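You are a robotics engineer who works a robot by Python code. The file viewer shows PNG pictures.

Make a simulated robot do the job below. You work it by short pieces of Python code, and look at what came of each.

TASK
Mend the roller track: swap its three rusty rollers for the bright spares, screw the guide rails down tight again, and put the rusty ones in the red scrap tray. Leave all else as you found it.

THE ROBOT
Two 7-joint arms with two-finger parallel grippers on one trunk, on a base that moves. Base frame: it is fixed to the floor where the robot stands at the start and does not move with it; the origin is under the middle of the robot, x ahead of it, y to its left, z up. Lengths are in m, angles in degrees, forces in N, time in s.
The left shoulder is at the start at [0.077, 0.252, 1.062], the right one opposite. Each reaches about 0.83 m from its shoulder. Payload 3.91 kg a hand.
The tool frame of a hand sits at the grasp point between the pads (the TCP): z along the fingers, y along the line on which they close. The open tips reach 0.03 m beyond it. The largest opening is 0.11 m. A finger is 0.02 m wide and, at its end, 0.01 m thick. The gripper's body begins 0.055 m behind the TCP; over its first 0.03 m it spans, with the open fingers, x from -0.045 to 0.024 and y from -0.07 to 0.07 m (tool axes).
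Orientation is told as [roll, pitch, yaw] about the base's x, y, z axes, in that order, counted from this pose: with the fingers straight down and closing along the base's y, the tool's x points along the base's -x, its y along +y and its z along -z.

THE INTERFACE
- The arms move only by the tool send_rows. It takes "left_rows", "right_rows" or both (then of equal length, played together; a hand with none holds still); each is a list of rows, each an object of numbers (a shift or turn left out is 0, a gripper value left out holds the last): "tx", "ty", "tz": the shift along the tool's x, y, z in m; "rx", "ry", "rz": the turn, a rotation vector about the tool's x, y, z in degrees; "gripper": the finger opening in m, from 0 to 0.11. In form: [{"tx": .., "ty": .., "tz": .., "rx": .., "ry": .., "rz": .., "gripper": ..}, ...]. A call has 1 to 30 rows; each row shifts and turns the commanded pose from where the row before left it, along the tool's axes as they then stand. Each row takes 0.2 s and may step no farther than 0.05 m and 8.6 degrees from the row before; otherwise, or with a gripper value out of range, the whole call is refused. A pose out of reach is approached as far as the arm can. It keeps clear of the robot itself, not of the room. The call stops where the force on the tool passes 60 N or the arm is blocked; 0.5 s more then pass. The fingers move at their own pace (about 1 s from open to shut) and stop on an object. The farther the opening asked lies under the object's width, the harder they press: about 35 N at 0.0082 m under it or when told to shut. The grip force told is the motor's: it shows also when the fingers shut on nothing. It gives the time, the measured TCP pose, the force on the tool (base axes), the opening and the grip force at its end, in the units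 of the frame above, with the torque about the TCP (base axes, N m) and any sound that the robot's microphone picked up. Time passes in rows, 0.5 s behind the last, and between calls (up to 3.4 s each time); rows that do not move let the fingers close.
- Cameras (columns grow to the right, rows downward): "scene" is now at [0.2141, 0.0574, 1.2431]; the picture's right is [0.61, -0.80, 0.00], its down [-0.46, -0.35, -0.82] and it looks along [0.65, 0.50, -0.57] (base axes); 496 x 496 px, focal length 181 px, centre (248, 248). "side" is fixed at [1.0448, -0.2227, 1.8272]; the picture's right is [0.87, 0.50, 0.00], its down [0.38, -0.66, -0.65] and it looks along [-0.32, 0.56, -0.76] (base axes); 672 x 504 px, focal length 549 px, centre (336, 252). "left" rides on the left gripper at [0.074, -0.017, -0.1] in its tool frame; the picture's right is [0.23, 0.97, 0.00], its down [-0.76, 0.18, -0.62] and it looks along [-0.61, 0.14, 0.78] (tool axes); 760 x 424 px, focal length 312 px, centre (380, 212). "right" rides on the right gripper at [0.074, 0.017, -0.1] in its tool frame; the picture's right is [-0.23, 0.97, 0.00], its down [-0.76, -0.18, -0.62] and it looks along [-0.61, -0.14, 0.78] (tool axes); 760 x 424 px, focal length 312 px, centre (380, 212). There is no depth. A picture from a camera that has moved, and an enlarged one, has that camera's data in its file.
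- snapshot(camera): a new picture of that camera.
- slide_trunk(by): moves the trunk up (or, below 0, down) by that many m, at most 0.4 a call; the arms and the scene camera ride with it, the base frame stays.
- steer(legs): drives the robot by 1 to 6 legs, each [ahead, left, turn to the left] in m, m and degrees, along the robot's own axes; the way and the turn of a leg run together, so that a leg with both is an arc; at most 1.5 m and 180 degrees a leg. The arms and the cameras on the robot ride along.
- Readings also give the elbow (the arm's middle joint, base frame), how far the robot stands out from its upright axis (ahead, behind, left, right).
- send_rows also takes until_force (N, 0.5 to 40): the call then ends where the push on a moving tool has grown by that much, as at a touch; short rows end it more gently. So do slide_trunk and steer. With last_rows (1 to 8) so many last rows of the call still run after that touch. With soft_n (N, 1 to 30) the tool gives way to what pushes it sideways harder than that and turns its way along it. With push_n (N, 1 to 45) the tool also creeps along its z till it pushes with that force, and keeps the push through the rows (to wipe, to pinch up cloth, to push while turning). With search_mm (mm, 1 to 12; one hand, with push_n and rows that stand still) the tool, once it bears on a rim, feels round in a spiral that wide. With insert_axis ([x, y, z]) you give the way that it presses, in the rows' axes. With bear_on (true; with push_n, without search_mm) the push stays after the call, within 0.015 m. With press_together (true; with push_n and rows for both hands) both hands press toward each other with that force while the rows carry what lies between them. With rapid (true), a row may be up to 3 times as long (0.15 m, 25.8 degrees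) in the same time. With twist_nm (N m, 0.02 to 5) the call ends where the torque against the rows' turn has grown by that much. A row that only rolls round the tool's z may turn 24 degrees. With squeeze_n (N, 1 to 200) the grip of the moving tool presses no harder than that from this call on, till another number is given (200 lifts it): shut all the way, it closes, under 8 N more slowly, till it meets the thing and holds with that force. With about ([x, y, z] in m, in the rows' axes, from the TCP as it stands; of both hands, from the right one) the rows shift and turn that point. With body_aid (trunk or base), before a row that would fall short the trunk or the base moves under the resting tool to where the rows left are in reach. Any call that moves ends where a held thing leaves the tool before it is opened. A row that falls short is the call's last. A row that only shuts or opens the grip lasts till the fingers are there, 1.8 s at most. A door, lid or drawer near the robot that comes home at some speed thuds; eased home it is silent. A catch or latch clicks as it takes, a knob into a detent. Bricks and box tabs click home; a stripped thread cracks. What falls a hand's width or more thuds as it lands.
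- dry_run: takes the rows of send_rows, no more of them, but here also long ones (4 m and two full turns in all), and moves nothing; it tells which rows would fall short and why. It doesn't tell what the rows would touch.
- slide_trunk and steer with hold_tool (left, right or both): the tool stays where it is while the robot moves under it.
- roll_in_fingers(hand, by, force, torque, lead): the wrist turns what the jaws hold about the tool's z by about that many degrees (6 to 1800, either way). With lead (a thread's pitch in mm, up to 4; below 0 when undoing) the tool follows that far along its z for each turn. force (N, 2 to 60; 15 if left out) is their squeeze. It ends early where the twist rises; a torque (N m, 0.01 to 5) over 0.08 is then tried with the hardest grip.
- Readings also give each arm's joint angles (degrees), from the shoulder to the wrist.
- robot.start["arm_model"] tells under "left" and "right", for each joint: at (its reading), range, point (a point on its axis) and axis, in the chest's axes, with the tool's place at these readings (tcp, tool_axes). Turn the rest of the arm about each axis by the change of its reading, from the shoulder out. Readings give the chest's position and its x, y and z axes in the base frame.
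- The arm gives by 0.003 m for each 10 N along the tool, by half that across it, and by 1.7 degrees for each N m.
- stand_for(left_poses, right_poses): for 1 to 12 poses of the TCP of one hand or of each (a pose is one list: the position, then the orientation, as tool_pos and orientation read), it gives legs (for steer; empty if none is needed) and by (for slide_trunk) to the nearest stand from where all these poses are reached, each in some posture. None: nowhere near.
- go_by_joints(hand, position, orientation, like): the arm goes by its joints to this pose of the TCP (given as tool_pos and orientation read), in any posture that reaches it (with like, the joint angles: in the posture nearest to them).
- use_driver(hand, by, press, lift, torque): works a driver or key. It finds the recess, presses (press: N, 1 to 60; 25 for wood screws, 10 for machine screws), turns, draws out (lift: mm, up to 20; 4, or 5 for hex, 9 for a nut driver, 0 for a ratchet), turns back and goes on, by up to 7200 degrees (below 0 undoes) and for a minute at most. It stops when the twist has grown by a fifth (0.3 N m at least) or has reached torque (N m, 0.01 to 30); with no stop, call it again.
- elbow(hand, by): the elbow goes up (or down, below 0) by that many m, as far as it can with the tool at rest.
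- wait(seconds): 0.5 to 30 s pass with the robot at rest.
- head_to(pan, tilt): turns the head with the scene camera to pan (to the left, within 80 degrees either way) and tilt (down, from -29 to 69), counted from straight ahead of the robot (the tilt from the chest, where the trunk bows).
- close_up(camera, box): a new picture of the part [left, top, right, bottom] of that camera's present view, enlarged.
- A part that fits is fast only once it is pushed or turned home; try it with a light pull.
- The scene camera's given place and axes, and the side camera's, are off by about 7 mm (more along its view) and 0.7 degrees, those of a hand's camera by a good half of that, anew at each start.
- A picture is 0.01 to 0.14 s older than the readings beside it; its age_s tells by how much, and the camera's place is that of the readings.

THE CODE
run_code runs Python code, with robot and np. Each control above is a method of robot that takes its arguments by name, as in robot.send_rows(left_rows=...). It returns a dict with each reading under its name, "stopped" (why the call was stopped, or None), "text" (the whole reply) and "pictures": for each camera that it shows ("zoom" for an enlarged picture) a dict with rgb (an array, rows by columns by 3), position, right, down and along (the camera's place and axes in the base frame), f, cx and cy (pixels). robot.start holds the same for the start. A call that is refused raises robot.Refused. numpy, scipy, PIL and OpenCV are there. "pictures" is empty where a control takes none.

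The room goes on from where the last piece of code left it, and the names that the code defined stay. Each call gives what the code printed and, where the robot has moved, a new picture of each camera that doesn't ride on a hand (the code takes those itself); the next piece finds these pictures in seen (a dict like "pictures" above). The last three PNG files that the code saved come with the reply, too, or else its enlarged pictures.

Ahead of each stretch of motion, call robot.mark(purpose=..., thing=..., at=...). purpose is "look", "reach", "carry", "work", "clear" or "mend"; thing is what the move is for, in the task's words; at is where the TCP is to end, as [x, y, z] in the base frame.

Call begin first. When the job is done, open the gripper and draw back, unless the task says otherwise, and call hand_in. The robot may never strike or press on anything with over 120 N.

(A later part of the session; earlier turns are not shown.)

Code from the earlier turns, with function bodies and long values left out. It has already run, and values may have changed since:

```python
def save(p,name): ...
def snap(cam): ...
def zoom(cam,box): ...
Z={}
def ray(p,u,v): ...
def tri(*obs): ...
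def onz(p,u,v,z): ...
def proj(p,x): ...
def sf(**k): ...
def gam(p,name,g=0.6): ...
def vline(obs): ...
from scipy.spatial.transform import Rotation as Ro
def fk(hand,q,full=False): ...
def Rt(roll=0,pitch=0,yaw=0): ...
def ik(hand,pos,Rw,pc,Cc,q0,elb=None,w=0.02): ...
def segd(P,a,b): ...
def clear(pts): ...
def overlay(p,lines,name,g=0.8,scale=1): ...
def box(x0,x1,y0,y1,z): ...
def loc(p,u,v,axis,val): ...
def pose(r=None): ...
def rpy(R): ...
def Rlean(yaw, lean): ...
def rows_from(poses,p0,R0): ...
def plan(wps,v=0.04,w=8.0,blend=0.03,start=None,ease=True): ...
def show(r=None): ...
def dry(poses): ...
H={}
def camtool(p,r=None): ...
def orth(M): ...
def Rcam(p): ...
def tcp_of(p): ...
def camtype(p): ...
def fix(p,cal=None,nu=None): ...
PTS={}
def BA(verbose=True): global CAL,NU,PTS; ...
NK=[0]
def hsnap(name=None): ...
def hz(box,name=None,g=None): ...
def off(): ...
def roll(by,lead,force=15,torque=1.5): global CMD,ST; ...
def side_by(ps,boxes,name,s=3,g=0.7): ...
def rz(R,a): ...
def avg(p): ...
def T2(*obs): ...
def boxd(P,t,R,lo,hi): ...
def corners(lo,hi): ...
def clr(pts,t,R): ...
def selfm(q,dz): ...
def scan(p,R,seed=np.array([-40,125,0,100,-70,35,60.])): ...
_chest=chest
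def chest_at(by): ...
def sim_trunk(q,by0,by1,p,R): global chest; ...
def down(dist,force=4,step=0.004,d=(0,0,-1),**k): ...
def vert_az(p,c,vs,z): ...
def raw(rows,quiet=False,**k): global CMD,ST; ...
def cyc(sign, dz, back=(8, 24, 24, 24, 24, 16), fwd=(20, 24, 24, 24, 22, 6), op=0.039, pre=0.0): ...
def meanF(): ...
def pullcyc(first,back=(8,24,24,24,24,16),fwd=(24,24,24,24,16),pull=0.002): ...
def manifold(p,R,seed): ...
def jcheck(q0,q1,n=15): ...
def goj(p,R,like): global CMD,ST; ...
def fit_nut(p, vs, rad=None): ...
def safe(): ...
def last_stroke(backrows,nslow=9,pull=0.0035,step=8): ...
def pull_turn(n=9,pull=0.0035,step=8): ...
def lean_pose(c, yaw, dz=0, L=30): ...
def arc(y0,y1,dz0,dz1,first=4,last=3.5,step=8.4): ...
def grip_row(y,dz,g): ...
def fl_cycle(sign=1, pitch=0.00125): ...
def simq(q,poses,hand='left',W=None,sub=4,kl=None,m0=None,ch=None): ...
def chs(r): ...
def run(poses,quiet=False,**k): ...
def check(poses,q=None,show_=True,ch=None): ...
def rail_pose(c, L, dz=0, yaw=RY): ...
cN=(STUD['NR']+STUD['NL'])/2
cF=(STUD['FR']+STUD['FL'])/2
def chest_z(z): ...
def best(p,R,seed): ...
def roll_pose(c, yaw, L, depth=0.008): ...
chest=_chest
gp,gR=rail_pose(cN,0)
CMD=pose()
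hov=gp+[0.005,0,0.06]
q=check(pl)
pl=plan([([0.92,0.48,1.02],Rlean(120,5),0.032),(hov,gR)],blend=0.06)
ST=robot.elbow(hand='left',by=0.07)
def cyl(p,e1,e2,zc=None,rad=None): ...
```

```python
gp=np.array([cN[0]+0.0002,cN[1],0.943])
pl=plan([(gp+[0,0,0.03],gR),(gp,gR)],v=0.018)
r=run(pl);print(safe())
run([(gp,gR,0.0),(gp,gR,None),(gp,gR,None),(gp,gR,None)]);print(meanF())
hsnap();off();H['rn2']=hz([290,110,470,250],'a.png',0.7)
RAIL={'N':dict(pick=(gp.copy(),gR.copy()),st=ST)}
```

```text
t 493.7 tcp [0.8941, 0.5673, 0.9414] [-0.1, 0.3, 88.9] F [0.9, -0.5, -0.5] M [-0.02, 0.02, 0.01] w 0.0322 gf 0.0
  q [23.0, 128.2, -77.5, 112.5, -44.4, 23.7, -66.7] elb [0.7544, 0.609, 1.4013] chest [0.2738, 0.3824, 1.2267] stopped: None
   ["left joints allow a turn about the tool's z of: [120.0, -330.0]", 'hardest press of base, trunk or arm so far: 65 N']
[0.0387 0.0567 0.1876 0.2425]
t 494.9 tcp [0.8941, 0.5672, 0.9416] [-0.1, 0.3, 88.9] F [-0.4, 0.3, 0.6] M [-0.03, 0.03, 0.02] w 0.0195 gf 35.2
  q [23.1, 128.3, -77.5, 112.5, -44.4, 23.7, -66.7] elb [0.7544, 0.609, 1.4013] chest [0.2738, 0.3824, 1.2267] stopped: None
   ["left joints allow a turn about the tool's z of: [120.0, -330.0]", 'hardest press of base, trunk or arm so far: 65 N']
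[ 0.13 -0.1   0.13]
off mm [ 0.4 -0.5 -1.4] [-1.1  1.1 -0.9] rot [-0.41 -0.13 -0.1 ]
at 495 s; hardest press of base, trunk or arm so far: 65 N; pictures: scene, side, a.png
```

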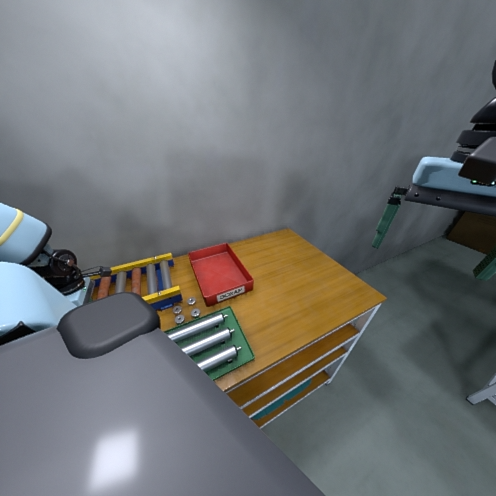

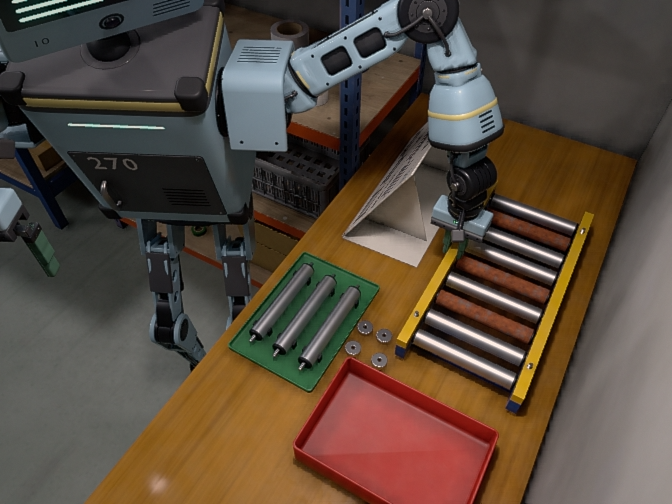

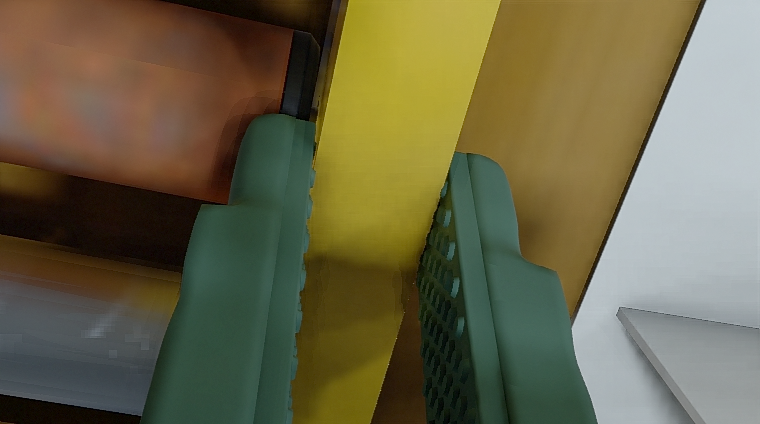

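```python
robot.mark(purpose='carry',thing='near guide rail: off the studs, to rest across the scrap tray',at=[0.825,0.19,0.95])
r=run([(gp+[0,0,0.004*k],gR,None) for k in range(1,12)],until_force=22)
print(ST.get('left_mean force'),safe())
hsnap();off();H['rn3']=hz([290,110,470,250],'a.png',0.7)
Z['g']=zoom('side',[385,280,465,360]);gam(Z['g'],'b.png',0.8)
Z['g2']=zoom('side',[450,150,530,230]);gam(Z['g2'],'c.png',0.8)
```

```text
t 497.5 tcp [0.8948, 0.5685, 0.9866] [-0.1, 0.3, 88.9] F [0.2, 0.2, -2.6] M [0.02, -0.01, -0.01] w 0.0195 gf 35.0
  q [27.2, 134.7, -77.3, 114.1, -42.2, 29.9, -68.9] elb [0.7272, 0.6163, 1.4298] chest [0.2738, 0.3825, 1.2267] stopped: None
   ["left joints allow a turn about the tool's z of: [120.0, -320.0]", 'hardest press of base, trunk or arm so far: 65 N']
None [0.0562 0.0547 0.1747 0.2418]
off mm [ 1.1  0.8 -0.4] [-0.1  1.1  1.9] rot [-0.36 -0.17 -0.03]
at 498 s; hardest press of base, trunk or arm so far: 65 N; pictures: scene, side, a.png, b.png, c.png
```

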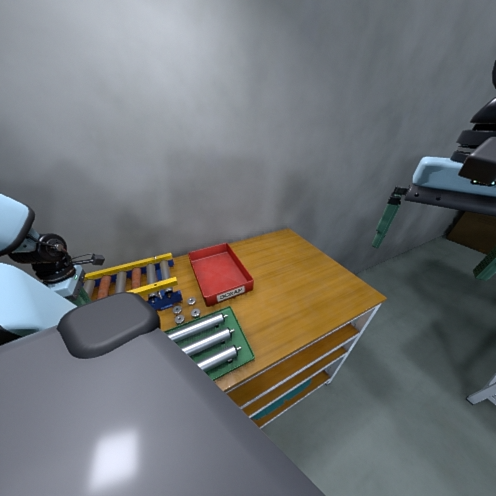

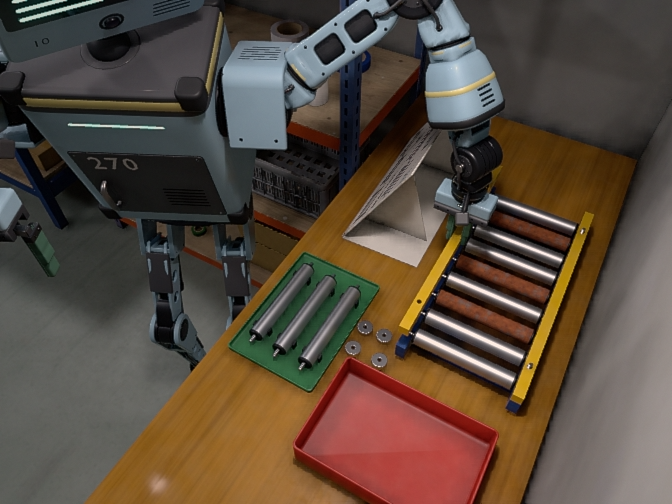

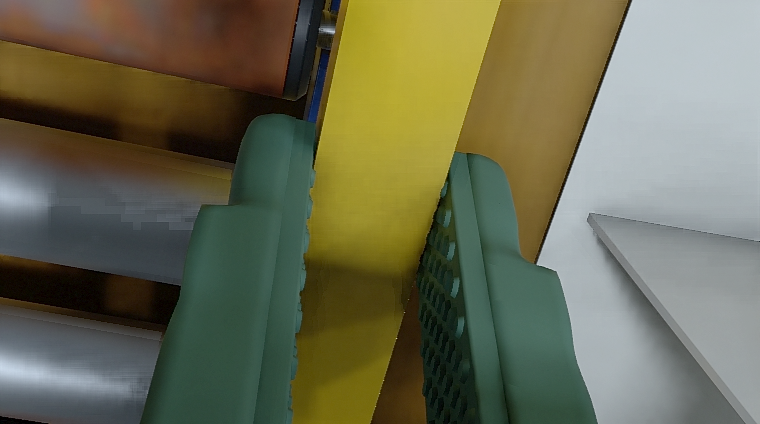

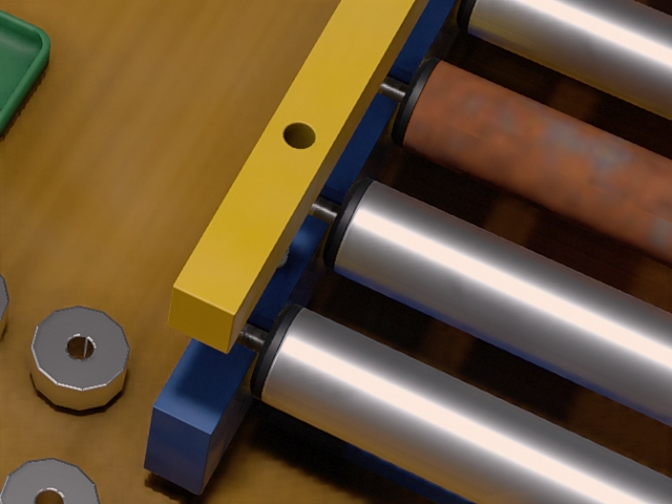

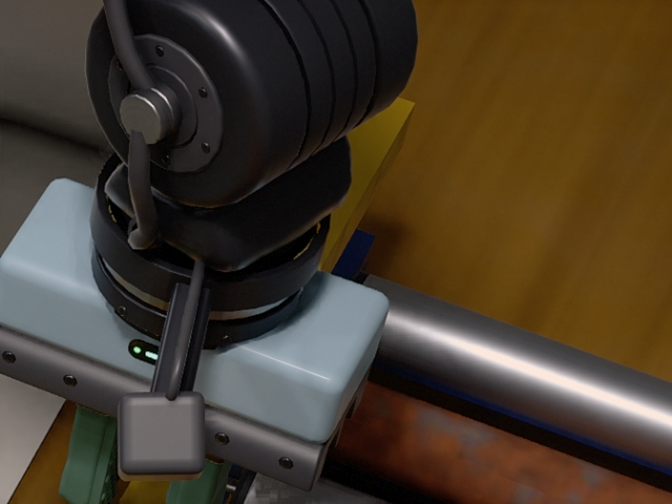

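```python
RAIL['N']['lift']=(CMD[0].copy(),Z['g'],Z['g2'])
def ony(p,u,v,y):
    o,d=ray(fix(p),u,v);return o+d*(y-o[1])/d[1]
print(ony(Z['g'],299,135,0.3749+0.001),ony(Z['g2'],415,103,0.8277))
PARK={'N':np.array([0.825,0.19]),'F':np.array([0.865,0.19])}
x,y=PARK['N']
for via in ([0.90,0.36,0.99],[0.93,0.36,0.985]):
    pl=plan([([0.90,0.54,0.99],gR),(via,gR),([x,y,0.985],gR),([x,y,0.958],gR)],blend=0.05,v=0.03)
    check(pl)
    for x_ in simq(ST['left_joint angles'],pl,kl=2,m0=25)[::3]: print('   ',x_[0].round(),x_[1][3].round(3))
```

```text
[0.8903 0.3759 0.9669] [0.907  0.8277 0.9669]
n 16 clear [0.058 0.056 0.181 0.237] at [0 0 0 2] ens [0.058, 0.058, 0.058] err 0.0 q [-28. 145.  -1. 107. -48.  33. -10.] elb [0.773 0.367 1.396] margin J2 2
    [ 26. 134. -75. 114. -44.  31. -66.] [0.73  0.611 1.432]
    [ 18. 132. -58. 116. -51.  33. -48.] [0.75  0.581 1.427]
    [ 11. 127. -39. 114. -60.  40. -29.] [0.776 0.558 1.404]
    [ -2. 124. -17. 113. -66.  46. -13.] [0.798 0.52  1.383]
    [-19. 127.   5. 110. -68.  49.  -1.] [0.809 0.462 1.368]
    [-32. 126.  18. 107. -74.  51.   5.] [0.821 0.436 1.334]
n 17 clear [0.058 0.056 0.181 0.213] at [0 0 0 6] ens [0.058, 0.058, 0.058] err 0.0 q [-28. 145.  -1. 107. -48.  33. -10.] elb [0.773 0.366 1.396] margin J2 2
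    [ 26. 134. -75. 114. -44.  31. -66.] [0.729 0.611 1.432]
    [ 19. 131. -59. 113. -50.  34. -50.] [0.753 0.585 1.421]
    [ 11. 125. -40. 108. -58.  42. -34.] [0.782 0.561 1.394]
    [ -3. 124. -20. 108. -62.  45. -21.] [0.799 0.52  1.38 ]
    [-16. 126.  -1. 109. -66.  48.  -7.] [0.807 0.474 1.373]
    [-30. 127.  16. 107. -71.  50.   4.] [0.817 0.434 1.345]
at 498 s; hardest press of base, trunk or arm so far: 65 N; pictures: none, as the robot has not moved
```

```python
pl=plan([([0.90,0.54,0.99],gR),([0.895,0.33,0.99],gR)],blend=0.05,v=0.03)
r=run(pl);print(safe())
pl=plan([([x,y,0.985],gR),([x,y,0.958],gR)],blend=0.02,v=0.03)
check(pl)
```

```text
t 500.0 tcp [0.8953, 0.3294, 0.9901] [-0.1, 0.3, 88.9] F [-0.3, -0.4, -1.6] M [0.05, 0.04, 0.04] w 0.0195 gf 34.9
  q [-6.4, 135.5, -27.6, 110.6, -45.2, 33.8, -33.1] elb [0.7719, 0.479, 1.4239] chest [0.2726, 0.3845, 1.228] stopped: None
   ["left joints allow a turn about the tool's z of: [160.0, -230.0]", 'hardest press of base, trunk or arm so far: 65 N']
[0.1469 0.1863 0.2286 0.2413]
n 8 clear [0.155 0.194 0.229 0.247] at [0 0 0 0] ens [0.154, 0.15, 0.143] err 0.0 q [-29. 145.  -1. 106. -48.  33. -11.] elb [0.772 0.367 1.395] margin J2 2
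at 500 s; hardest press of base, trunk or arm so far: 65 N; pictures: scene, side
```

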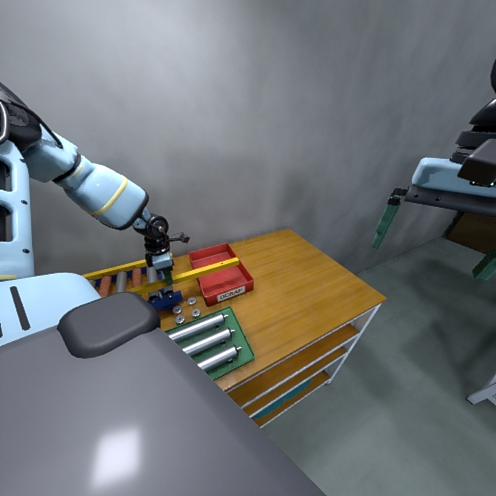

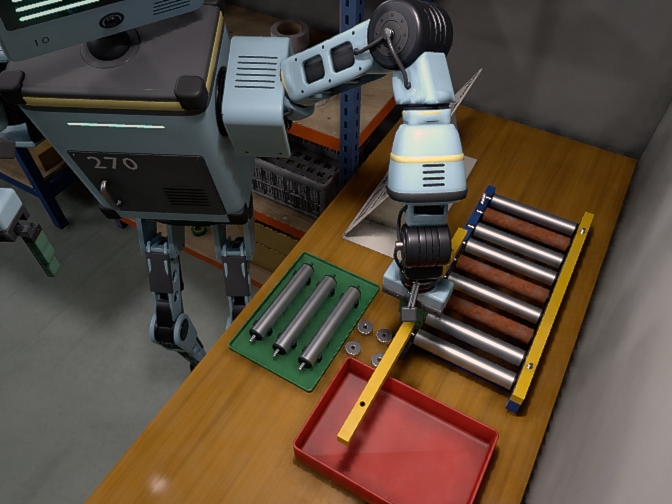

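```python
r=run(pl);print(safe())
if not r['stopped'] and safe()[0]>0.06:
    down(0.018,force=4,step=0.003)
    hsnap('a.png');off()
    Z['g']=zoom('side',[290,280,440,504]);gam(Z['g'],'b.png',0.8)
```

```text
t 502.0 tcp [0.8252, 0.1933, 0.9565] [-0.1, 0.3, 88.9] F [-0.4, -0.4, -2.1] M [-0.03, 0.03, 0.0] w 0.0195 gf 35.3
  q [-29.8, 132.5, 9.7, 106.6, -66.4, 43.1, 1.3] elb [0.8077, 0.4138, 1.3639] chest [0.2725, 0.3849, 1.2285] stopped: None
   ["left joints allow a turn about the tool's z of: [180.0, -180.0]", 'hardest press of base, trunk or arm so far: 65 N']
[0.1776 0.3013 0.2291 0.3114]
t 503.4 tcp [0.8249, 0.1927, 0.9517] [-0.1, 0.3, 88.9] F [-0.1, 0.1, -2.3] M [0.01, 0.0, 0.03] w 0.0195 gf 34.6
  q [-30.6, 132.7, 9.8, 106.3, -66.6, 42.5, 1.4] elb [0.8049, 0.4105, 1.3597] chest [0.2724, 0.3847, 1.2284] stopped: stopped in row 5 (left hand): the force on the tool changed by as much as was asked; the commanded pose now lies on the row's line, as far along as the tool got
   ["left joints allow a turn about the tool's z of: [180.0, -180.0]", 'hardest press of base, trunk or arm so far: 65 N', "stopped in row 5 (left hand): the force on the tool changed by as much as was asked; the commanded pose now lies on the row's line, as far along as the tool got"]
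off mm [0. 0. 0.] [-0.7 -1.1  1.1] rot [-0.12  0.01  0.12]
at 503 s; hardest press of base, trunk or arm so far: 65 N; pictures: scene, side, a.png, b.png
```

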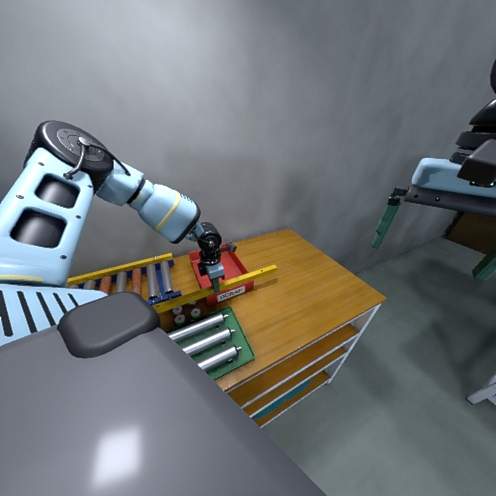

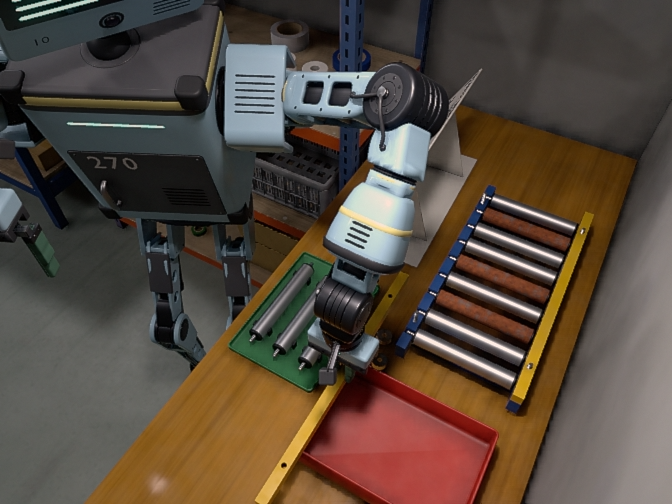

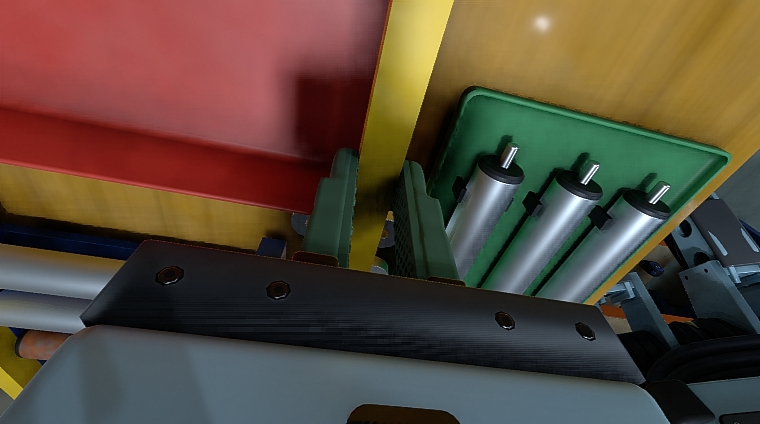

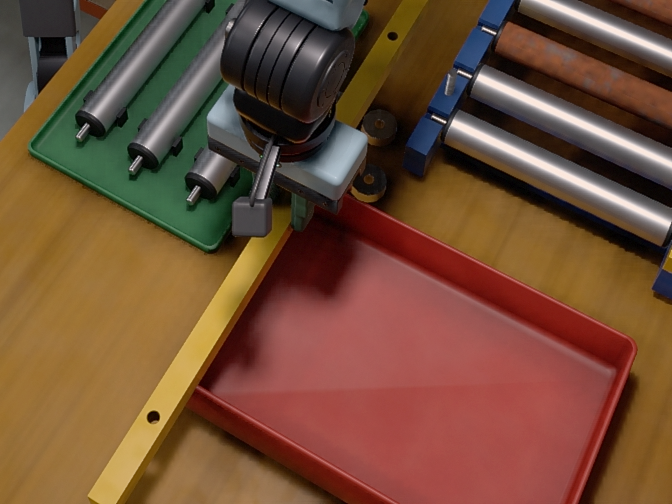

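```python
H['sn']=avg(hz([460,110,700,250],'a.png',0.8))
CMD=(np.array([0.8247,0.1922,0.952]),gR)
RAIL['N']['park']=(CMD[0]-[0,0,0.001],gR)
p,R=CMD
gpF=np.array([cF[0],cF[1],0.943]);hov=gpF+[-0.003,0,0.05]
for vias in ([[0.95,0.35,1.0]],[[1.0,0.35,1.0]],[[0.95,0.45,1.02]]):
    pl=[(p-[0,0,0.001],R,None),(p-[0,0,0.001],R,0.032)]+plan([(p+[0,0,0.045],R)]+[(v,R) for v in vias]+[(hov,R)],blend=0.04,start=(p-[0,0,0.001],R))
    q=check(pl);check(plan([(gpF+[0,0,0.03],gR),(gpF,gR)],start=(hov,gR),v=0.02),q)
```

```text
n 17 clear [0.069 0.185 0.198 0.019] at [16 10 13 16] ens [0.069, 0.063, 0.065] err 0.0 q [ 19.  97. -33.  43. -63.  75. -79.] elb [0.818 0.598 1.247] margin J2 14
n 5 clear [0.024 0.273 0.203 0.016] at [4 4 0 2] ens [0.024, 0.024, 0.031] err 0.0 q [ 22.  87. -24.  37. -77.  77. -80.] elb [0.82  0.592 1.196] margin J4 35
n 17 clear [0.072 0.216 0.202 0.019] at [16 10 14 16] ens [0.071, 0.065, 0.067] err 0.0 q [ 15.  97. -32.  43. -60.  75. -80.] elb [0.818 0.597 1.25 ] margin J2 14
n 5 clear [0.022 0.273 0.204 0.016] at [4 4 0 2] ens [0.022, 0.022, 0.03] err 0.0 q [ 19.  86. -19.  37. -79.  77. -80.] elb [0.82  0.593 1.194] margin J4 35
n 17 clear [0.064 0.129 0.183 0.019] at [16 10 11 16] ens [0.063, 0.059, 0.06] err 0.0 q [ 28.  95. -38.  43. -67.  77. -79.] elb [0.817 0.602 1.241] margin J2 14
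n 5 clear [0.026 0.273 0.202 0.016] at [4 4 0 2] ens [0.026, 0.026, 0.033] err 0.0 q [ 30.  88. -34.  37. -75.  76. -80.] elb [0.821 0.591 1.199] margin J4 35
at 503 s; hardest press of base, trunk or arm so far: 65 N; pictures: a.png
```

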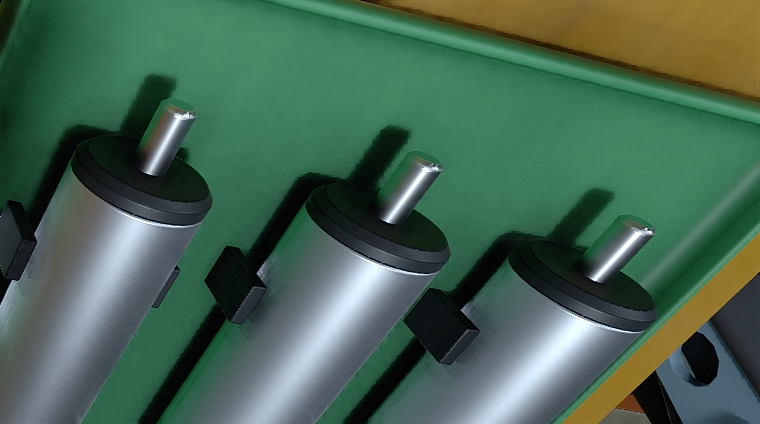

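```python
hov=gpF+[-0.01,0,0.06]
pl=[(p-[0,0,0.001],R,None),(p-[0,0,0.001],R,0.032)]+plan([(p+[0,0,0.04],R),([0.87,0.24,1.04],R)],blend=0.03,start=(p-[0,0,0.001],R))
q=check(pl)
pw,Cw=chest()
for sd in ([-35,118,-45,45,15,65,-104],[-20,115,-45,45,-5,65,-100]):
    qg,e,pts=ik('left',hov,gR,pw,Cw,np.array(sd,float));print(qg.round(),e,pts[3])
    jcheck(q,qg);check(plan([(gpF+[0,0,0.03],gR),(gpF,gR)],start=(hov,gR),v=0.02),qg)
```

```text
n 7 clear [0.173 0.26  0.227 0.267] at [6 6 6 6] ens [0.171, 0.136, 0.151] err 0.0 q [ -9. 124.   1. 106. -63.  58. -10.] elb [0.801 0.5   1.382] margin J2 14
[ -31.  119.  -52.   47.   14.   63. -105.] 7.007145385016389e-07 [0.8307 0.5015 1.3055]
joint path clear [0.119 0.21  0.227 0.026] [14  7  0 14] zmin 0.957 mid [0.982 0.404 0.959]
n 5 clear [0.073 0.269 0.226 0.016] at [4 0 4 3] ens [0.073, 0.072, 0.071] err 0.0 q [ -50.  113.  -35.   37.   14.   63. -104.] elb [0.84  0.508 1.247] margin J1 16
[-21. 115. -46.  47.  -5.  63. -97.] 3.027440535567105e-07 [0.8266 0.5305 1.3077]
joint path clear [0.117 0.22  0.222 0.026] [14  8 14 14] zmin 0.973 mid [0.999 0.39  0.977]
n 5 clear [0.07  0.269 0.222 0.016] at [4 0 0 3] ens [0.07, 0.07, 0.054] err 0.0 q [-43. 108. -25.  37.  -6.  63. -97.] elb [0.837 0.53  1.248] margin J1 23
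at 503 s; hardest press of base, trunk or arm so far: 65 N; pictures: none, as the robot has not moved
```

```python
robot.mark(purpose='reach',thing='far guide rail',at=list(gpF))
pl=[(p-[0,0,0.001],R,None),(p-[0,0,0.001],R,0.032)]+plan([(p+[0,0,0.04],R),([0.90,0.27,1.07],R)],blend=0.03,start=(p-[0,0,0.001],R))
check(pl);r=run(pl)
qg,e,pts=ik('left',hov,gR,*chest(),np.array([-23,116,-46,46,-2,64,-98.]))
jcheck(ST['left_joint angles'],qg)
Z['g']=zoom('side',[220,260,440,504]);gam(Z['g'],'b.png',0.8)
```

```text
n 8 clear [0.17  0.241 0.22  0.237] at [7 7 7 7] ens [0.168, 0.126, 0.145] err 0.0 q [  1. 121.  -5. 103. -63.  64. -17.] elb [0.797 0.534 1.381] margin J2 14
t 505.5 tcp [0.8992, 0.2701, 1.0713] [-0.1, 0.4, 89.0] F [0.3, 0.6, 0.0] M [-0.01, 0.02, -0.01] w 0.0325 gf 0.1
  q [2.0, 121.1, -5.6, 103.5, -62.8, 64.3, -17.0] elb [0.7951, 0.5386, 1.3802] chest [0.2724, 0.3848, 1.2284] stopped: None
   ["left joints allow a turn about the tool's z of: [160.0, -210.0]", 'hardest press of base, trunk or arm so far: 65 N']
joint path clear [0.118 0.211 0.219 0.026] [14  7  0 14] zmin 0.979 mid [1.001 0.405 0.988]
at 505 s; hardest press of base, trunk or arm so far: 65 N; pictures: scene, side, b.png
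```

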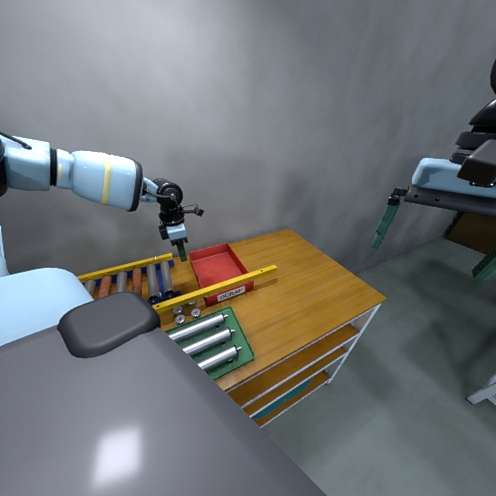

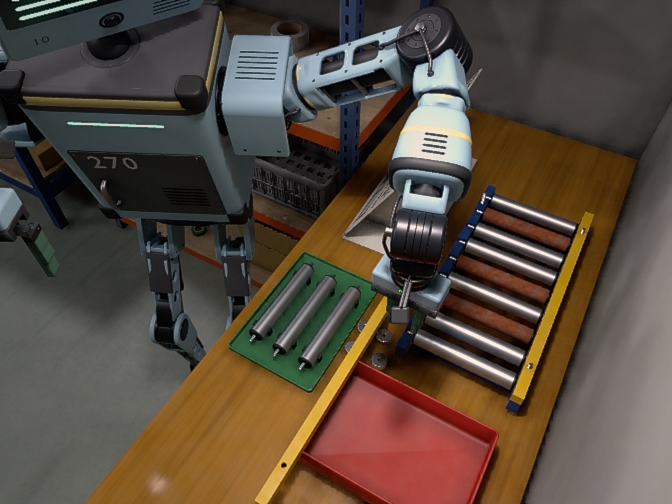

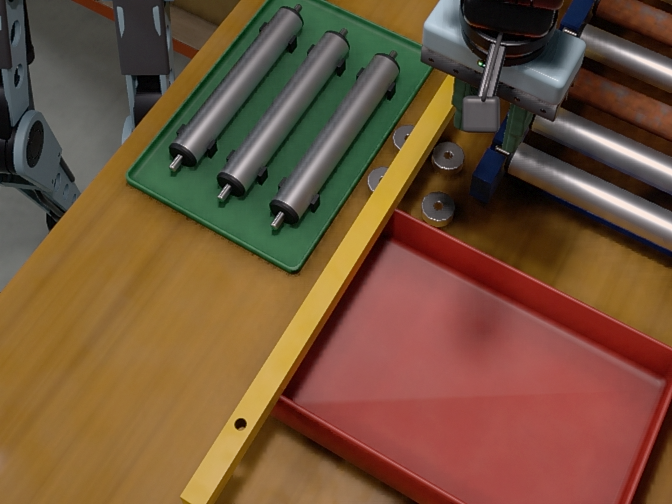

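```python
r=goj(hov,gR,qg);print(safe())
hsnap('a.png');off();H['rf1']=hz([290,80,470,220],'b.png',0.7)
check(plan([(gpF+[0,0,0.03],gR),(gpF,gR)],v=0.02))
for y in (-0.02,0.02):
    for x in (-0.01,0.01): print(proj(fix(H['rf1']),[cF[0]+x+y*0.016,cF[1]+y,0.9222]))
```

```text
t 508.0 tcp [1.111, 0.5644, 1.0031] [-0.2, 0.1, 89.1] F [0.3, -1.0, 1.1] M [0.03, -0.01, 0.0] w 0.0325 gf 0.0
  q [-19.7, 114.4, -45.5, 47.2, -6.9, 62.6, -96.4] elb [0.8273, 0.5331, 1.3061] chest [0.2718, 0.3853, 1.2295] stopped: None
   ['hardest press of base, trunk or arm so far: 65 N']
[0.1179 0.2654 0.2204 0.0258]
off mm [-0.1 -0.3  0.1] [-1.1 -0.1  1.2] rot [-0.18 -0.11  0.05]
n 5 clear [0.069 0.269 0.221 0.016] at [4 0 0 3] ens [0.069, 0.069, 0.054] err 0.0 q [-43. 108. -23.  36.  -8.  63. -96.] elb [0.836 0.533 1.247] margin J1 23
[392.1126  57.6901]
[289.5738  36.1313]
[350.4003 237.8521]
[259.4111 221.1189]
at 508 s; hardest press of base, trunk or arm so far: 65 N; pictures: scene, side, a.png, b.png
```

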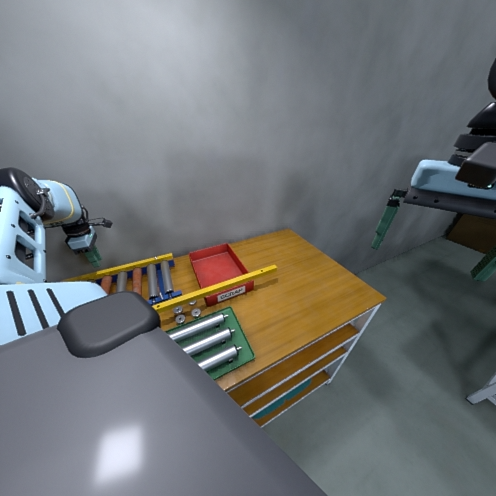

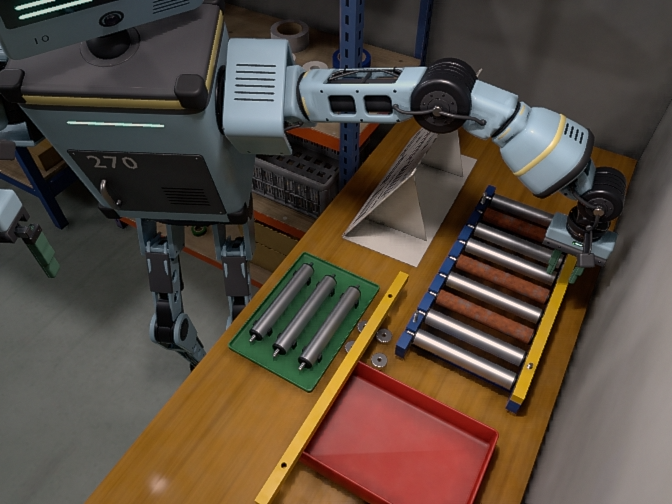

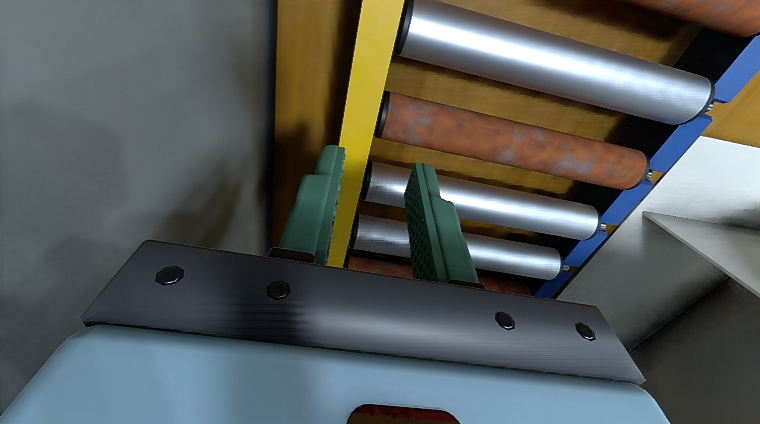

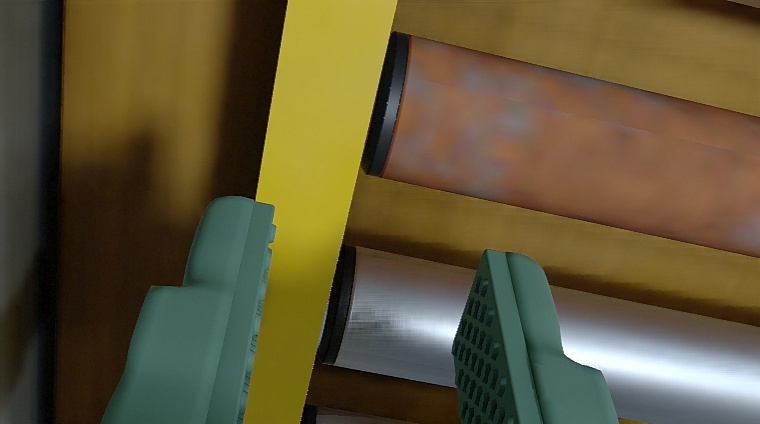

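```python
H['r5a']=hz([570,120,730,250],'c.png',0.8)
gpF=np.array([cF[0]+0.0015,cF[1],0.9428])
pl=plan([(gpF+[0,0,0.03],gR),(gpF,gR)],v=0.018)
r=run(pl);print(safe())
run([(gpF,gR,0.0),(gpF,gR,None),(gpF,gR,None),(gpF,gR,None)]);print(meanF())
hsnap();off();H['rf2']=hz([290,110,470,250],'a.png',0.7)
RAIL['F']=dict(pick=(gpF.copy(),gR.copy()),st=ST)
if np.linalg.norm(meanF())<8:
    robot.mark(purpose='carry',thing='far guide rail: off the studs, to rest across the scrap tray',at=[0.865,0.19,0.95])
    r=run([(gpF+[0,0,0.004*k],gR,None) for k in range(1,12)],until_force=15)
    hsnap();off()
    Z['g']=zoom('side',[490,320,570,400]);gam(Z['g'],'b.png',0.8);RAIL['F']['lift']=(CMD[0].copy(),Z['g'])
```

```text
t 509.5 tcp [1.1222, 0.5653, 0.9426] [-0.1, -0.1, 89.2] F [1.1, 0.7, 0.1] M [0.01, -0.02, 0.0] w 0.0325 gf 0.1
  q [-43.3, 107.3, -21.7, 36.1, -9.0, 63.1, -96.1] elb [0.8338, 0.533, 1.2455] chest [0.2717, 0.3856, 1.2295] stopped: None
   ["left joints allow a turn about the tool's z of: [80.0, -280.0]", 'hardest press of base, trunk or arm so far: 65 N']
[0.068  0.2742 0.2206 0.0146]
t 510.7 tcp [1.1223, 0.5651, 0.943] [-0.1, -0.1, 89.2] F [-0.2, -1.2, 0.5] M [0.0, 0.04, -0.03] w 0.0194 gf 35.5
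  q [-43.3, 107.3, -21.7, 36.1, -9.0, 63.1, -96.1] elb [0.8338, 0.533, 1.2455] chest [0.2716, 0.3856, 1.2295] stopped: None
   ["left joints allow a turn about the tool's z of: [80.0, -280.0]", 'hardest press of base, trunk or arm so far: 65 N']
[-0.21 -0.15  0.42]
off mm [-0.3  0.4  0.2] [-0.6  0.3  1.4] rot [-0.1  -0.17  0.21]
t 513.3 tcp [1.1208, 0.5654, 0.9859] [-0.1, -0.1, 89.2] F [-0.9, 0.4, -2.9] M [0.01, 0.03, -0.01] w 0.0194 gf 34.6
  q [-27.3, 110.4, -35.6, 40.4, -10.3, 64.8, -95.3] elb [0.8309, 0.5359, 1.2774] chest [0.2718, 0.3857, 1.2295] stopped: None
   ["left joints allow a turn about the tool's z of: [80.0, -290.0]", 'hardest press of base, trunk or arm so far: 65 N']
off mm [-1.8  0.7 -0.9] [-3.6  0.2  1.1] rot [-0.12 -0.06  0.07]
at 513 s; hardest press of base, trunk or arm so far: 65 N; pictures: scene, side, c.png, a.png, b.png
```

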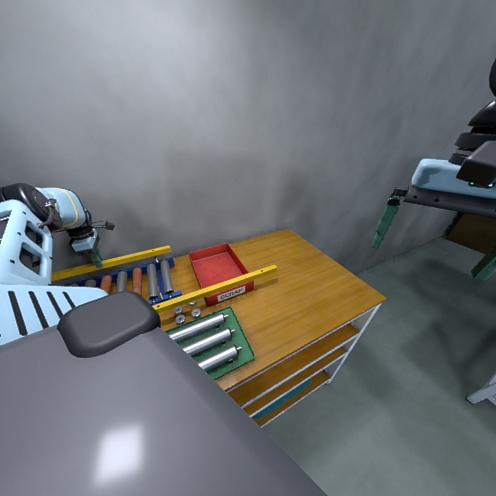

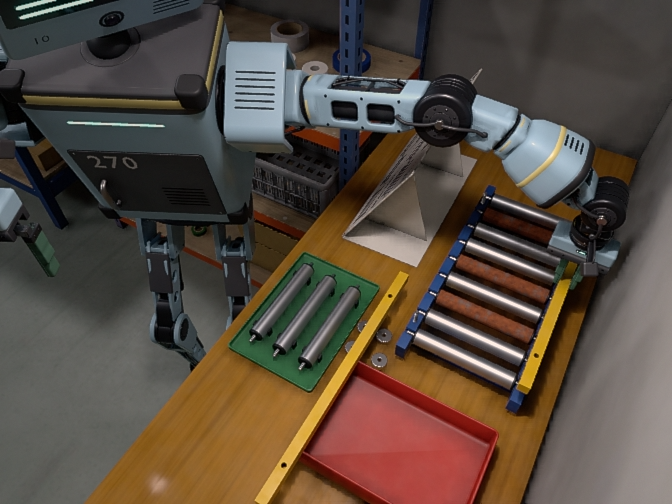

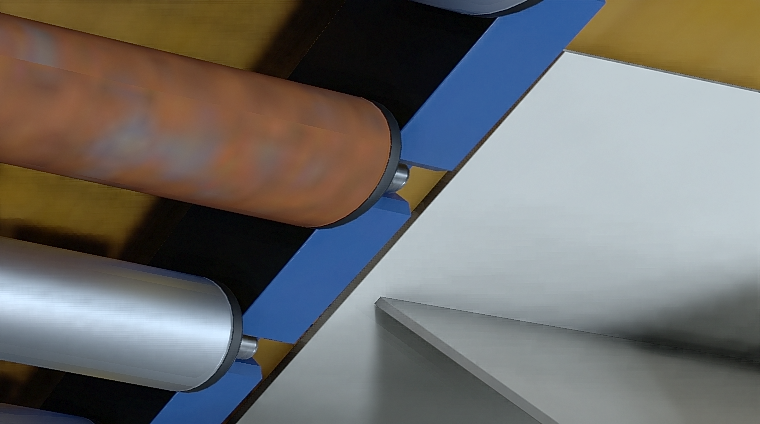

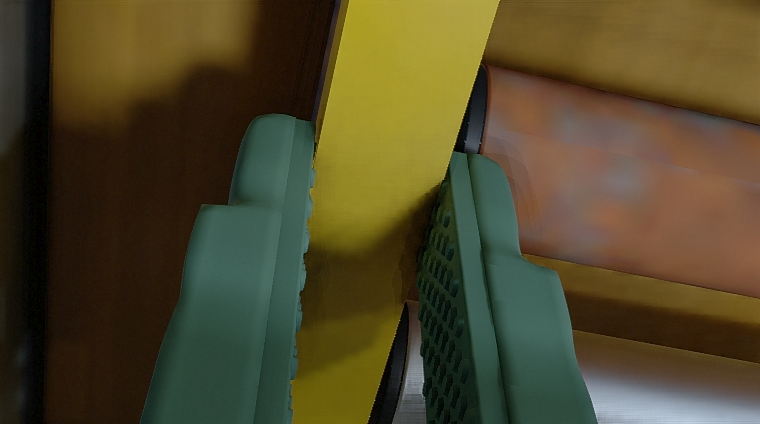

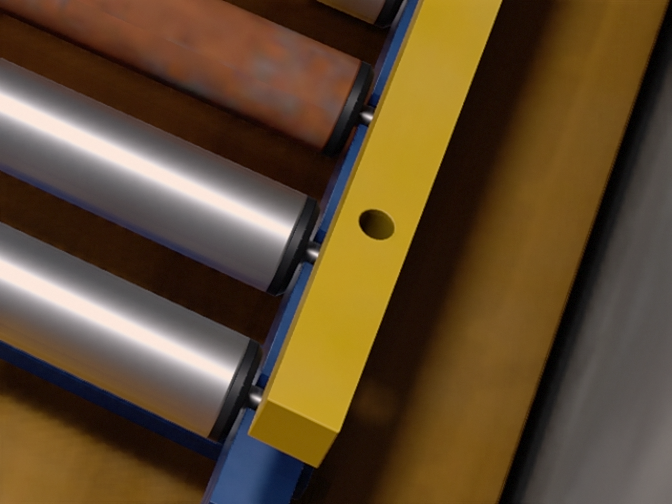

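```python
x,y=PARK['F']
pl=plan([([1.11,0.55,0.992],gR),([0.95,0.32,0.992],gR),([x,y,0.99],gR)],blend=0.05,v=0.03)
q=check(pl)
check(plan([([x,y,0.958],gR)],start=(np.array([x,y,0.99]),gR),v=0.02),q)
```

```text
n 17 clear [0.108 0.199 0.22  0.022] at [0 6 0 0] ens [0.108, 0.108, 0.093] err 0.0 q [-26. 145.  -4.  99. -38.  38. -23.] elb [0.769 0.377 1.406] margin J2 2
n 4 clear [0.207 0.309 0.228 0.272] at [3 0 0 0] ens [0.185, 0.161, 0.189] err 0.0 q [-31. 145.  -3.  98. -38.  35. -23.] elb [0.776 0.364 1.387] margin J2 2
at 513 s; hardest press of base, trunk or arm so far: 65 N; pictures: none, as the robot has not moved
```

```python
r=run(pl);print(safe())
if not r['stopped'] and safe()[0]>0.1:
    run(plan([([x,y,0.958],gR)],v=0.02),quiet=True)
    down(0.018,force=4,step=0.003)
    hsnap('a.png');off()
```

```text
t 517.2 tcp [0.8643, 0.1903, 0.9897] [-0.1, -0.1, 89.2] F [0.9, -0.2, -2.3] M [-0.01, -0.01, -0.05] w 0.0194 gf 35.1
  q [-24.9, 140.8, -0.6, 99.9, -45.6, 41.3, -17.5] elb [0.781, 0.3934, 1.3991] chest [0.2725, 0.3837, 1.2277] stopped: None
   ["left joints allow a turn about the tool's z of: [170.0, -190.0]", 'hardest press of base, trunk or arm so far: 65 N']
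[0.2028 0.3081 0.2302 0.2724]
t 519.7 tcp [0.8644, 0.1907, 0.9553] [-0.1, -0.2, 89.2] F [0.9, -0.5, 0.3] M [0.09, 0.0, -0.02] w 0.0194 gf 34.7
  q [-33.9, 134.2, 7.8, 97.8, -57.7, 42.5, -9.9] elb [0.8042, 0.4042, 1.3563] chest [0.2715, 0.3866, 1.2333] stopped: stopped in row 3 (left hand): the force on the tool changed by as much as was asked; the commanded pose now lies on the row's line, as far along as the tool got
   ["left joints allow a turn about the tool's z of: [170.0, -190.0]", 'hardest press of base, trunk or arm so far: 65 N', "stopped in row 3 (left hand): the force on the tool changed by as much as was asked; the commanded pose now lies on the row's line, as far along as the tool got"]
off mm [0. 0. 0.] [-0.8  0.4 -1.6] rot [-0.19  0.04 -0.06]
at 520 s; hardest press of base, trunk or arm so far: 65 N; pictures: scene, side, a.png
```

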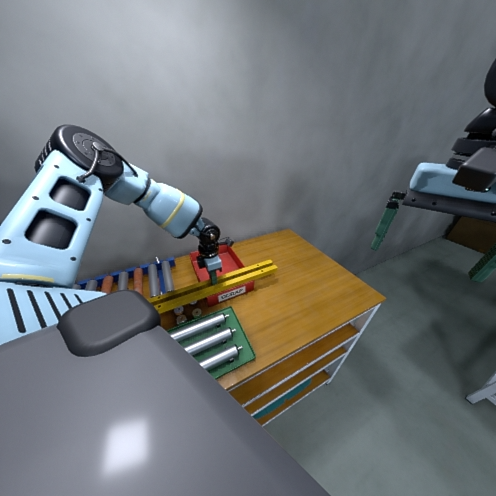

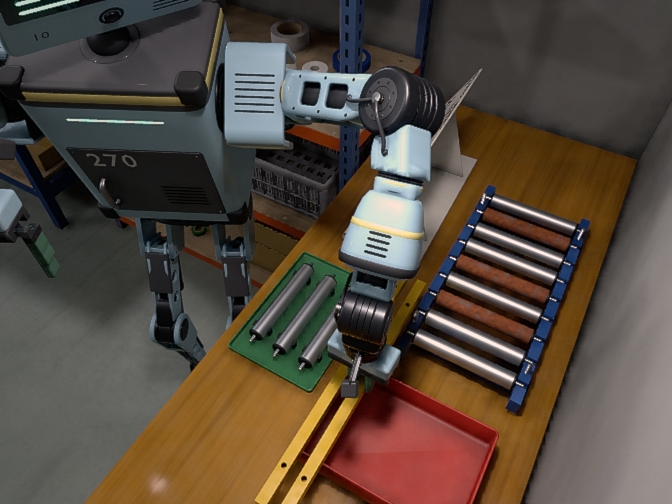

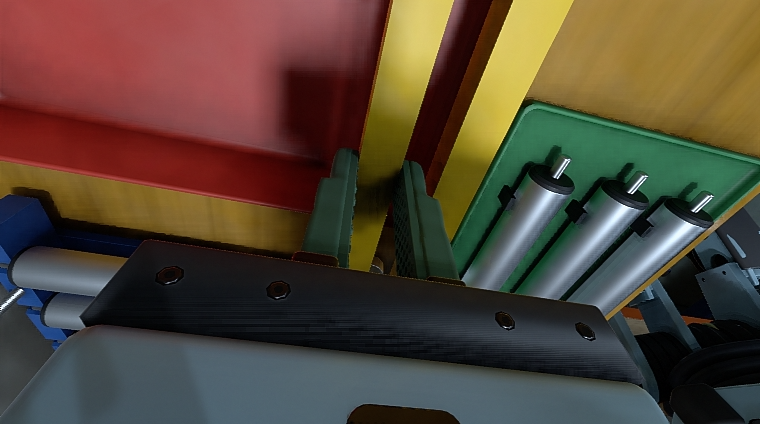

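```python
CMD=(np.array([0.8642,0.1906,0.9543]),gR)
RAIL['F']['park']=(CMD[0].copy(),gR)
ROL={k:np.array([*((cN+cF)/2+(k-5)*0.055*np.array([np.sin(np.radians(0.92)),np.cos(np.radians(0.92))])),0.895]) for k in range(1,10)}
SP={i:(PTS['sp%dy'%i]+PTS['sp%dn'%i])/2 for i in (1,2,3)}
print(ROL[3],ROL[5],ROL[8],SP,[np.degrees(np.arctan2(*(PTS['sp%dy'%i]-PTS['sp%dn'%i])[[1,0]])) for i in SP],[np.linalg.norm(PTS['sp%dy'%i]-PTS['sp%dn'%i]) for i in SP])
TG=[('sp1',*roll_pose(SP[1],89,0),[-45,130,15,130,-120,45,60]),('sp2',*roll_pose(SP[2],89,0),[-45,130,15,125,-110,45,50]),('sp3',*roll_pose(SP[3],89,0),[-40,125,5,120,-100,40,30]),
('r3',*roll_pose(ROL[3],179,0),[-25,115,-20,70,-40,45,30]),('r5',*roll_pose(ROL[5],179,0),[-25,115,-40,70,-10,45,0]),('r8',*roll_pose(ROL[8],179,0),[-5,108,-80,50,25,55,-43]),('gap',*roll_pose([1.02,0.272,0.868],179,0),[-45,120,12,55,-44,55,45])]
for z,dx in ((1.225,-0.05),(1.225,-0.07),(1.21,-0.07),(1.24,-0.04)):
    chest=lambda r=None:(chest_z(z)[0]+[dx,0,0],chest_z(z)[1])
    print(z,dx)
    for n,p_,R_,sd in TG: print('  ',n,best(p_,R_,sd))
chest=_chest
```

```text
[1.0055 0.4562 0.895 ] [1.0073 0.5662 0.895 ] [1.0099 0.7312 0.895 ] {1: array([0.6186, 0.307 , 0.8691]), 2: array([0.6784, 0.3021, 0.8691]), 3: array([0.738 , 0.3016, 0.8692])} [np.float64(89.00853649295293), np.float64(89.09072921739777), np.float64(89.0113459122895)] [np.float64(0.23542237020613485), np.float64(0.23513731310857267), np.float64(0.23531292097721593)]
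1.225 -0.05
   sp1 q[ -63.  102.   45.  142. -118.   67.   42.] clr 0.035 margin 2
   sp2 q[ -34.  103.   16.  133. -110.   59.   30.] clr 0.046 margin 11
   sp3 q[-22. 117.  -4. 124. -97.  41.  19.] clr 0.086 margin 20
   r3 q[-32. 125. -36.  70.   2.  42.  -0.] clr 0.086 margin 22
   r5 q[-33. 121. -52.  67.  21.  45. -23.] clr 0.062 margin 26
   r8 q[-20. 101. -70.  42.  21.  59. -34.] clr 0.031 margin 40
   gap q[-60. 132.   0.  46. -12.  53.  24.] clr 0.140 margin 6
1.225 -0.07
   sp1 q[ -60.  100.   43.  139. -116.   67.   37.] clr 0.038 margin 5
   sp2 q[ -27.  105.    8.  130. -107.   55.   26.] clr 0.057 margin 14
   sp3 q[-22. 121.  -7. 120. -91.  36.  14.] clr 0.099 margin 24
   r3 q[-41. 127. -36.  63.  12.  47.  -6.] clr 0.080 margin 20
   r5 q[-36. 118. -48.  59.  18.  49. -19.] clr 0.048 margin 29
   r8 q[-60.  97. -38.  27.  28.  67. -32.] clr 0.005 margin 6
no ik 0.005091505811115779
   gap None
1.21 -0.07
   sp1 q[ -62.   96.   51.  142. -114.   71.   35.] clr 0.019 margin 2
   sp2 q[ -15.  103.    1.  133. -106.   58.   25.] clr 0.047 margin 11
   sp3 q[-13. 118. -10. 123. -92.  41.  13.] clr 0.085 margin 21
   r3 q[-33. 127. -39.  65.   9.  47.  -5.] clr 0.079 margin 20
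   r5 q[-36. 122. -54.  61.  29.  52. -26.] clr 0.047 margin 25
   r8 q[-32.  98. -60.  30.  23.  67. -32.] clr 0.006 margin 28
   gap q[-60. 132.   1.  40. -11.  58.  22.] clr 0.135 margin 6
1.24 -0.04
   sp1 q[ -60.  110.   34.  140. -120.   60.   49.] clr 0.069 margin 4
   sp2 q[ -49.  106.   25.  132. -112.   57.   33.] clr 0.051 margin 12
   sp3 q[ -32.  117.    2.  122. -100.   41.   22.] clr 0.086 margin 22
   r3 q[-38. 124. -33.  71.  -0.  40.   2.] clr 0.089 margin 23
   r5 q[-34. 119. -49.  68.  15.  42. -19.] clr 0.069 margin 28
   r8 q[-28. 102. -66.  46.  22.  55. -35.] clr 0.041 margin 38
no ik 0.0017725256562758044
   gap None
at 520 s; hardest press of base, trunk or arm so far: 65 N; pictures: none, as the robot has not moved
```

```python
def roll_pose(c,yaw,L,B=0,depth=0.008):
    # L: lean along the roller (wrist toward the camera side); B: lean about the roller's own axis
    a=np.radians(yaw);ax=np.array([np.cos(a),np.sin(a),0])
    R=Ro.from_rotvec(ax*np.radians(B)).as_matrix()@Rlean(yaw,-L);return np.array(c)+R[:,2]*(depth-0.03),R
print(roll_pose(SP[1],89,0,10)[1][:,2])
for z in (1.233,1.25):
    chest=lambda r=None:chest_z(z)
    for L,B in ((0,10),(10,10),(20,10),(15,0)):
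        print(z,L,B,'sp1',best(*roll_pose(SP[1],89,L,B),[-45,130,15,130,-120,45,60]),'| sp2',best(*roll_pose(SP[2],89,L,B),[-45,130,15,125,-110,45,50]))
    for L,B in ((0,0),(-10,0),(0,-10),(-15,0)): print(z,L,B,'gap',best(*roll_pose([1.02,0.272,0.868],179,L,B),[-45,120,12,55,-44,55,45]),roll_pose([1.02,0.272,0.868],179,L,B)[1][:,2])
chest=_chest
```

```text
[-0.1736  0.003  -0.9848]
1.233 0 10 sp1 q[ -62.  108.   39.  141. -113.   56.   44.] clr 0.050 margin 3 | sp2 q[ -44.  106.   22.  133. -102.   52.   28.] clr 0.046 margin 11
1.233 10 10 sp1 q[-57. 120.  33. 136. -99.  55.  42.] clr 0.106 margin 8 | sp2 q[-50. 115.  28. 128. -92.  56.  26.] clr 0.089 margin 16
1.233 20 10 sp1 q[-53. 134.  27. 130. -83.  51.  36.] clr 0.160 margin 13 | sp2 q[-49. 129.  22. 123. -78.  54.  22.] clr 0.147 margin 17
1.233 15 0 sp1 q[ -58.  131.   34.  136. -101.   60.   56.] clr 0.144 margin 8 | sp2 q[-51. 125.  27. 130. -97.  60.  41.] clr 0.131 margin 14
1.233 0 0 gap q[-51. 130.   0.  65. -27.  43.  36.] clr 0.140 margin 15 [ 0.  0. -1.]
1.233 -10 0 gap q[-46. 126.   3.  77. -57.  35.  60.] clr 0.136 margin 20 [ 0.1736 -0.003  -0.9848]
1.233 0 -10 gap q[-57. 136.   0.  59. -28.  51.  41.] clr 0.151 margin 9 [ 0.003   0.1736 -0.9848]
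1.233 -15 0 gap q[-44. 124.   4.  81. -73.  33.  75.] clr 0.133 margin 22 [ 0.2588 -0.0045 -0.9659]
1.25 0 10 sp1 q[ -58.  120.   24.  137. -113.   43.   50.] clr 0.091 margin 7 | sp2 q[ -51.  114.   19.  129. -101.   44.   29.] clr 0.072 margin 15
1.25 10 10 sp1 q[-54. 136.  18. 132. -95.  37.  44.] clr 0.159 margin 11 | sp2 q[-50. 131.  14. 124. -83.  39.  24.] clr 0.141 margin 16
1.25 20 10 sp1 q[-59. 139.  24. 125. -80.  46.  34.] clr 0.180 margin 7 | sp2 q[-55. 135.  20. 118. -73.  48.  19.] clr 0.165 margin 11
1.25 15 0 sp1 q[-60. 140.  26. 132. -99.  51.  56.] clr 0.179 margin 6 | sp2 q[-54. 136.  19. 126. -93.  48.  41.] clr 0.164 margin 11
1.25 0 0 gap q[-62. 133.   1.  59. -18.  44.  31.] clr 0.147 margin 4 [ 0.  0. -1.]
1.25 -10 0 gap q[-56. 132.   0.  71. -41.  31.  51.] clr 0.154 margin 10 [ 0.1736 -0.003  -0.9848]
no ik 0.00725687618189169
1.25 0 -10 gap None [ 0.003   0.1736 -0.9848]
1.25 -15 0 gap q[-54. 132.  -0.  76. -57.  26.  66.] clr 0.152 margin 12 [ 0.2588 -0.0045 -0.9659]
at 520 s; hardest press of base, trunk or arm so far: 65 N; pictures: none, as the robot has not moved
```

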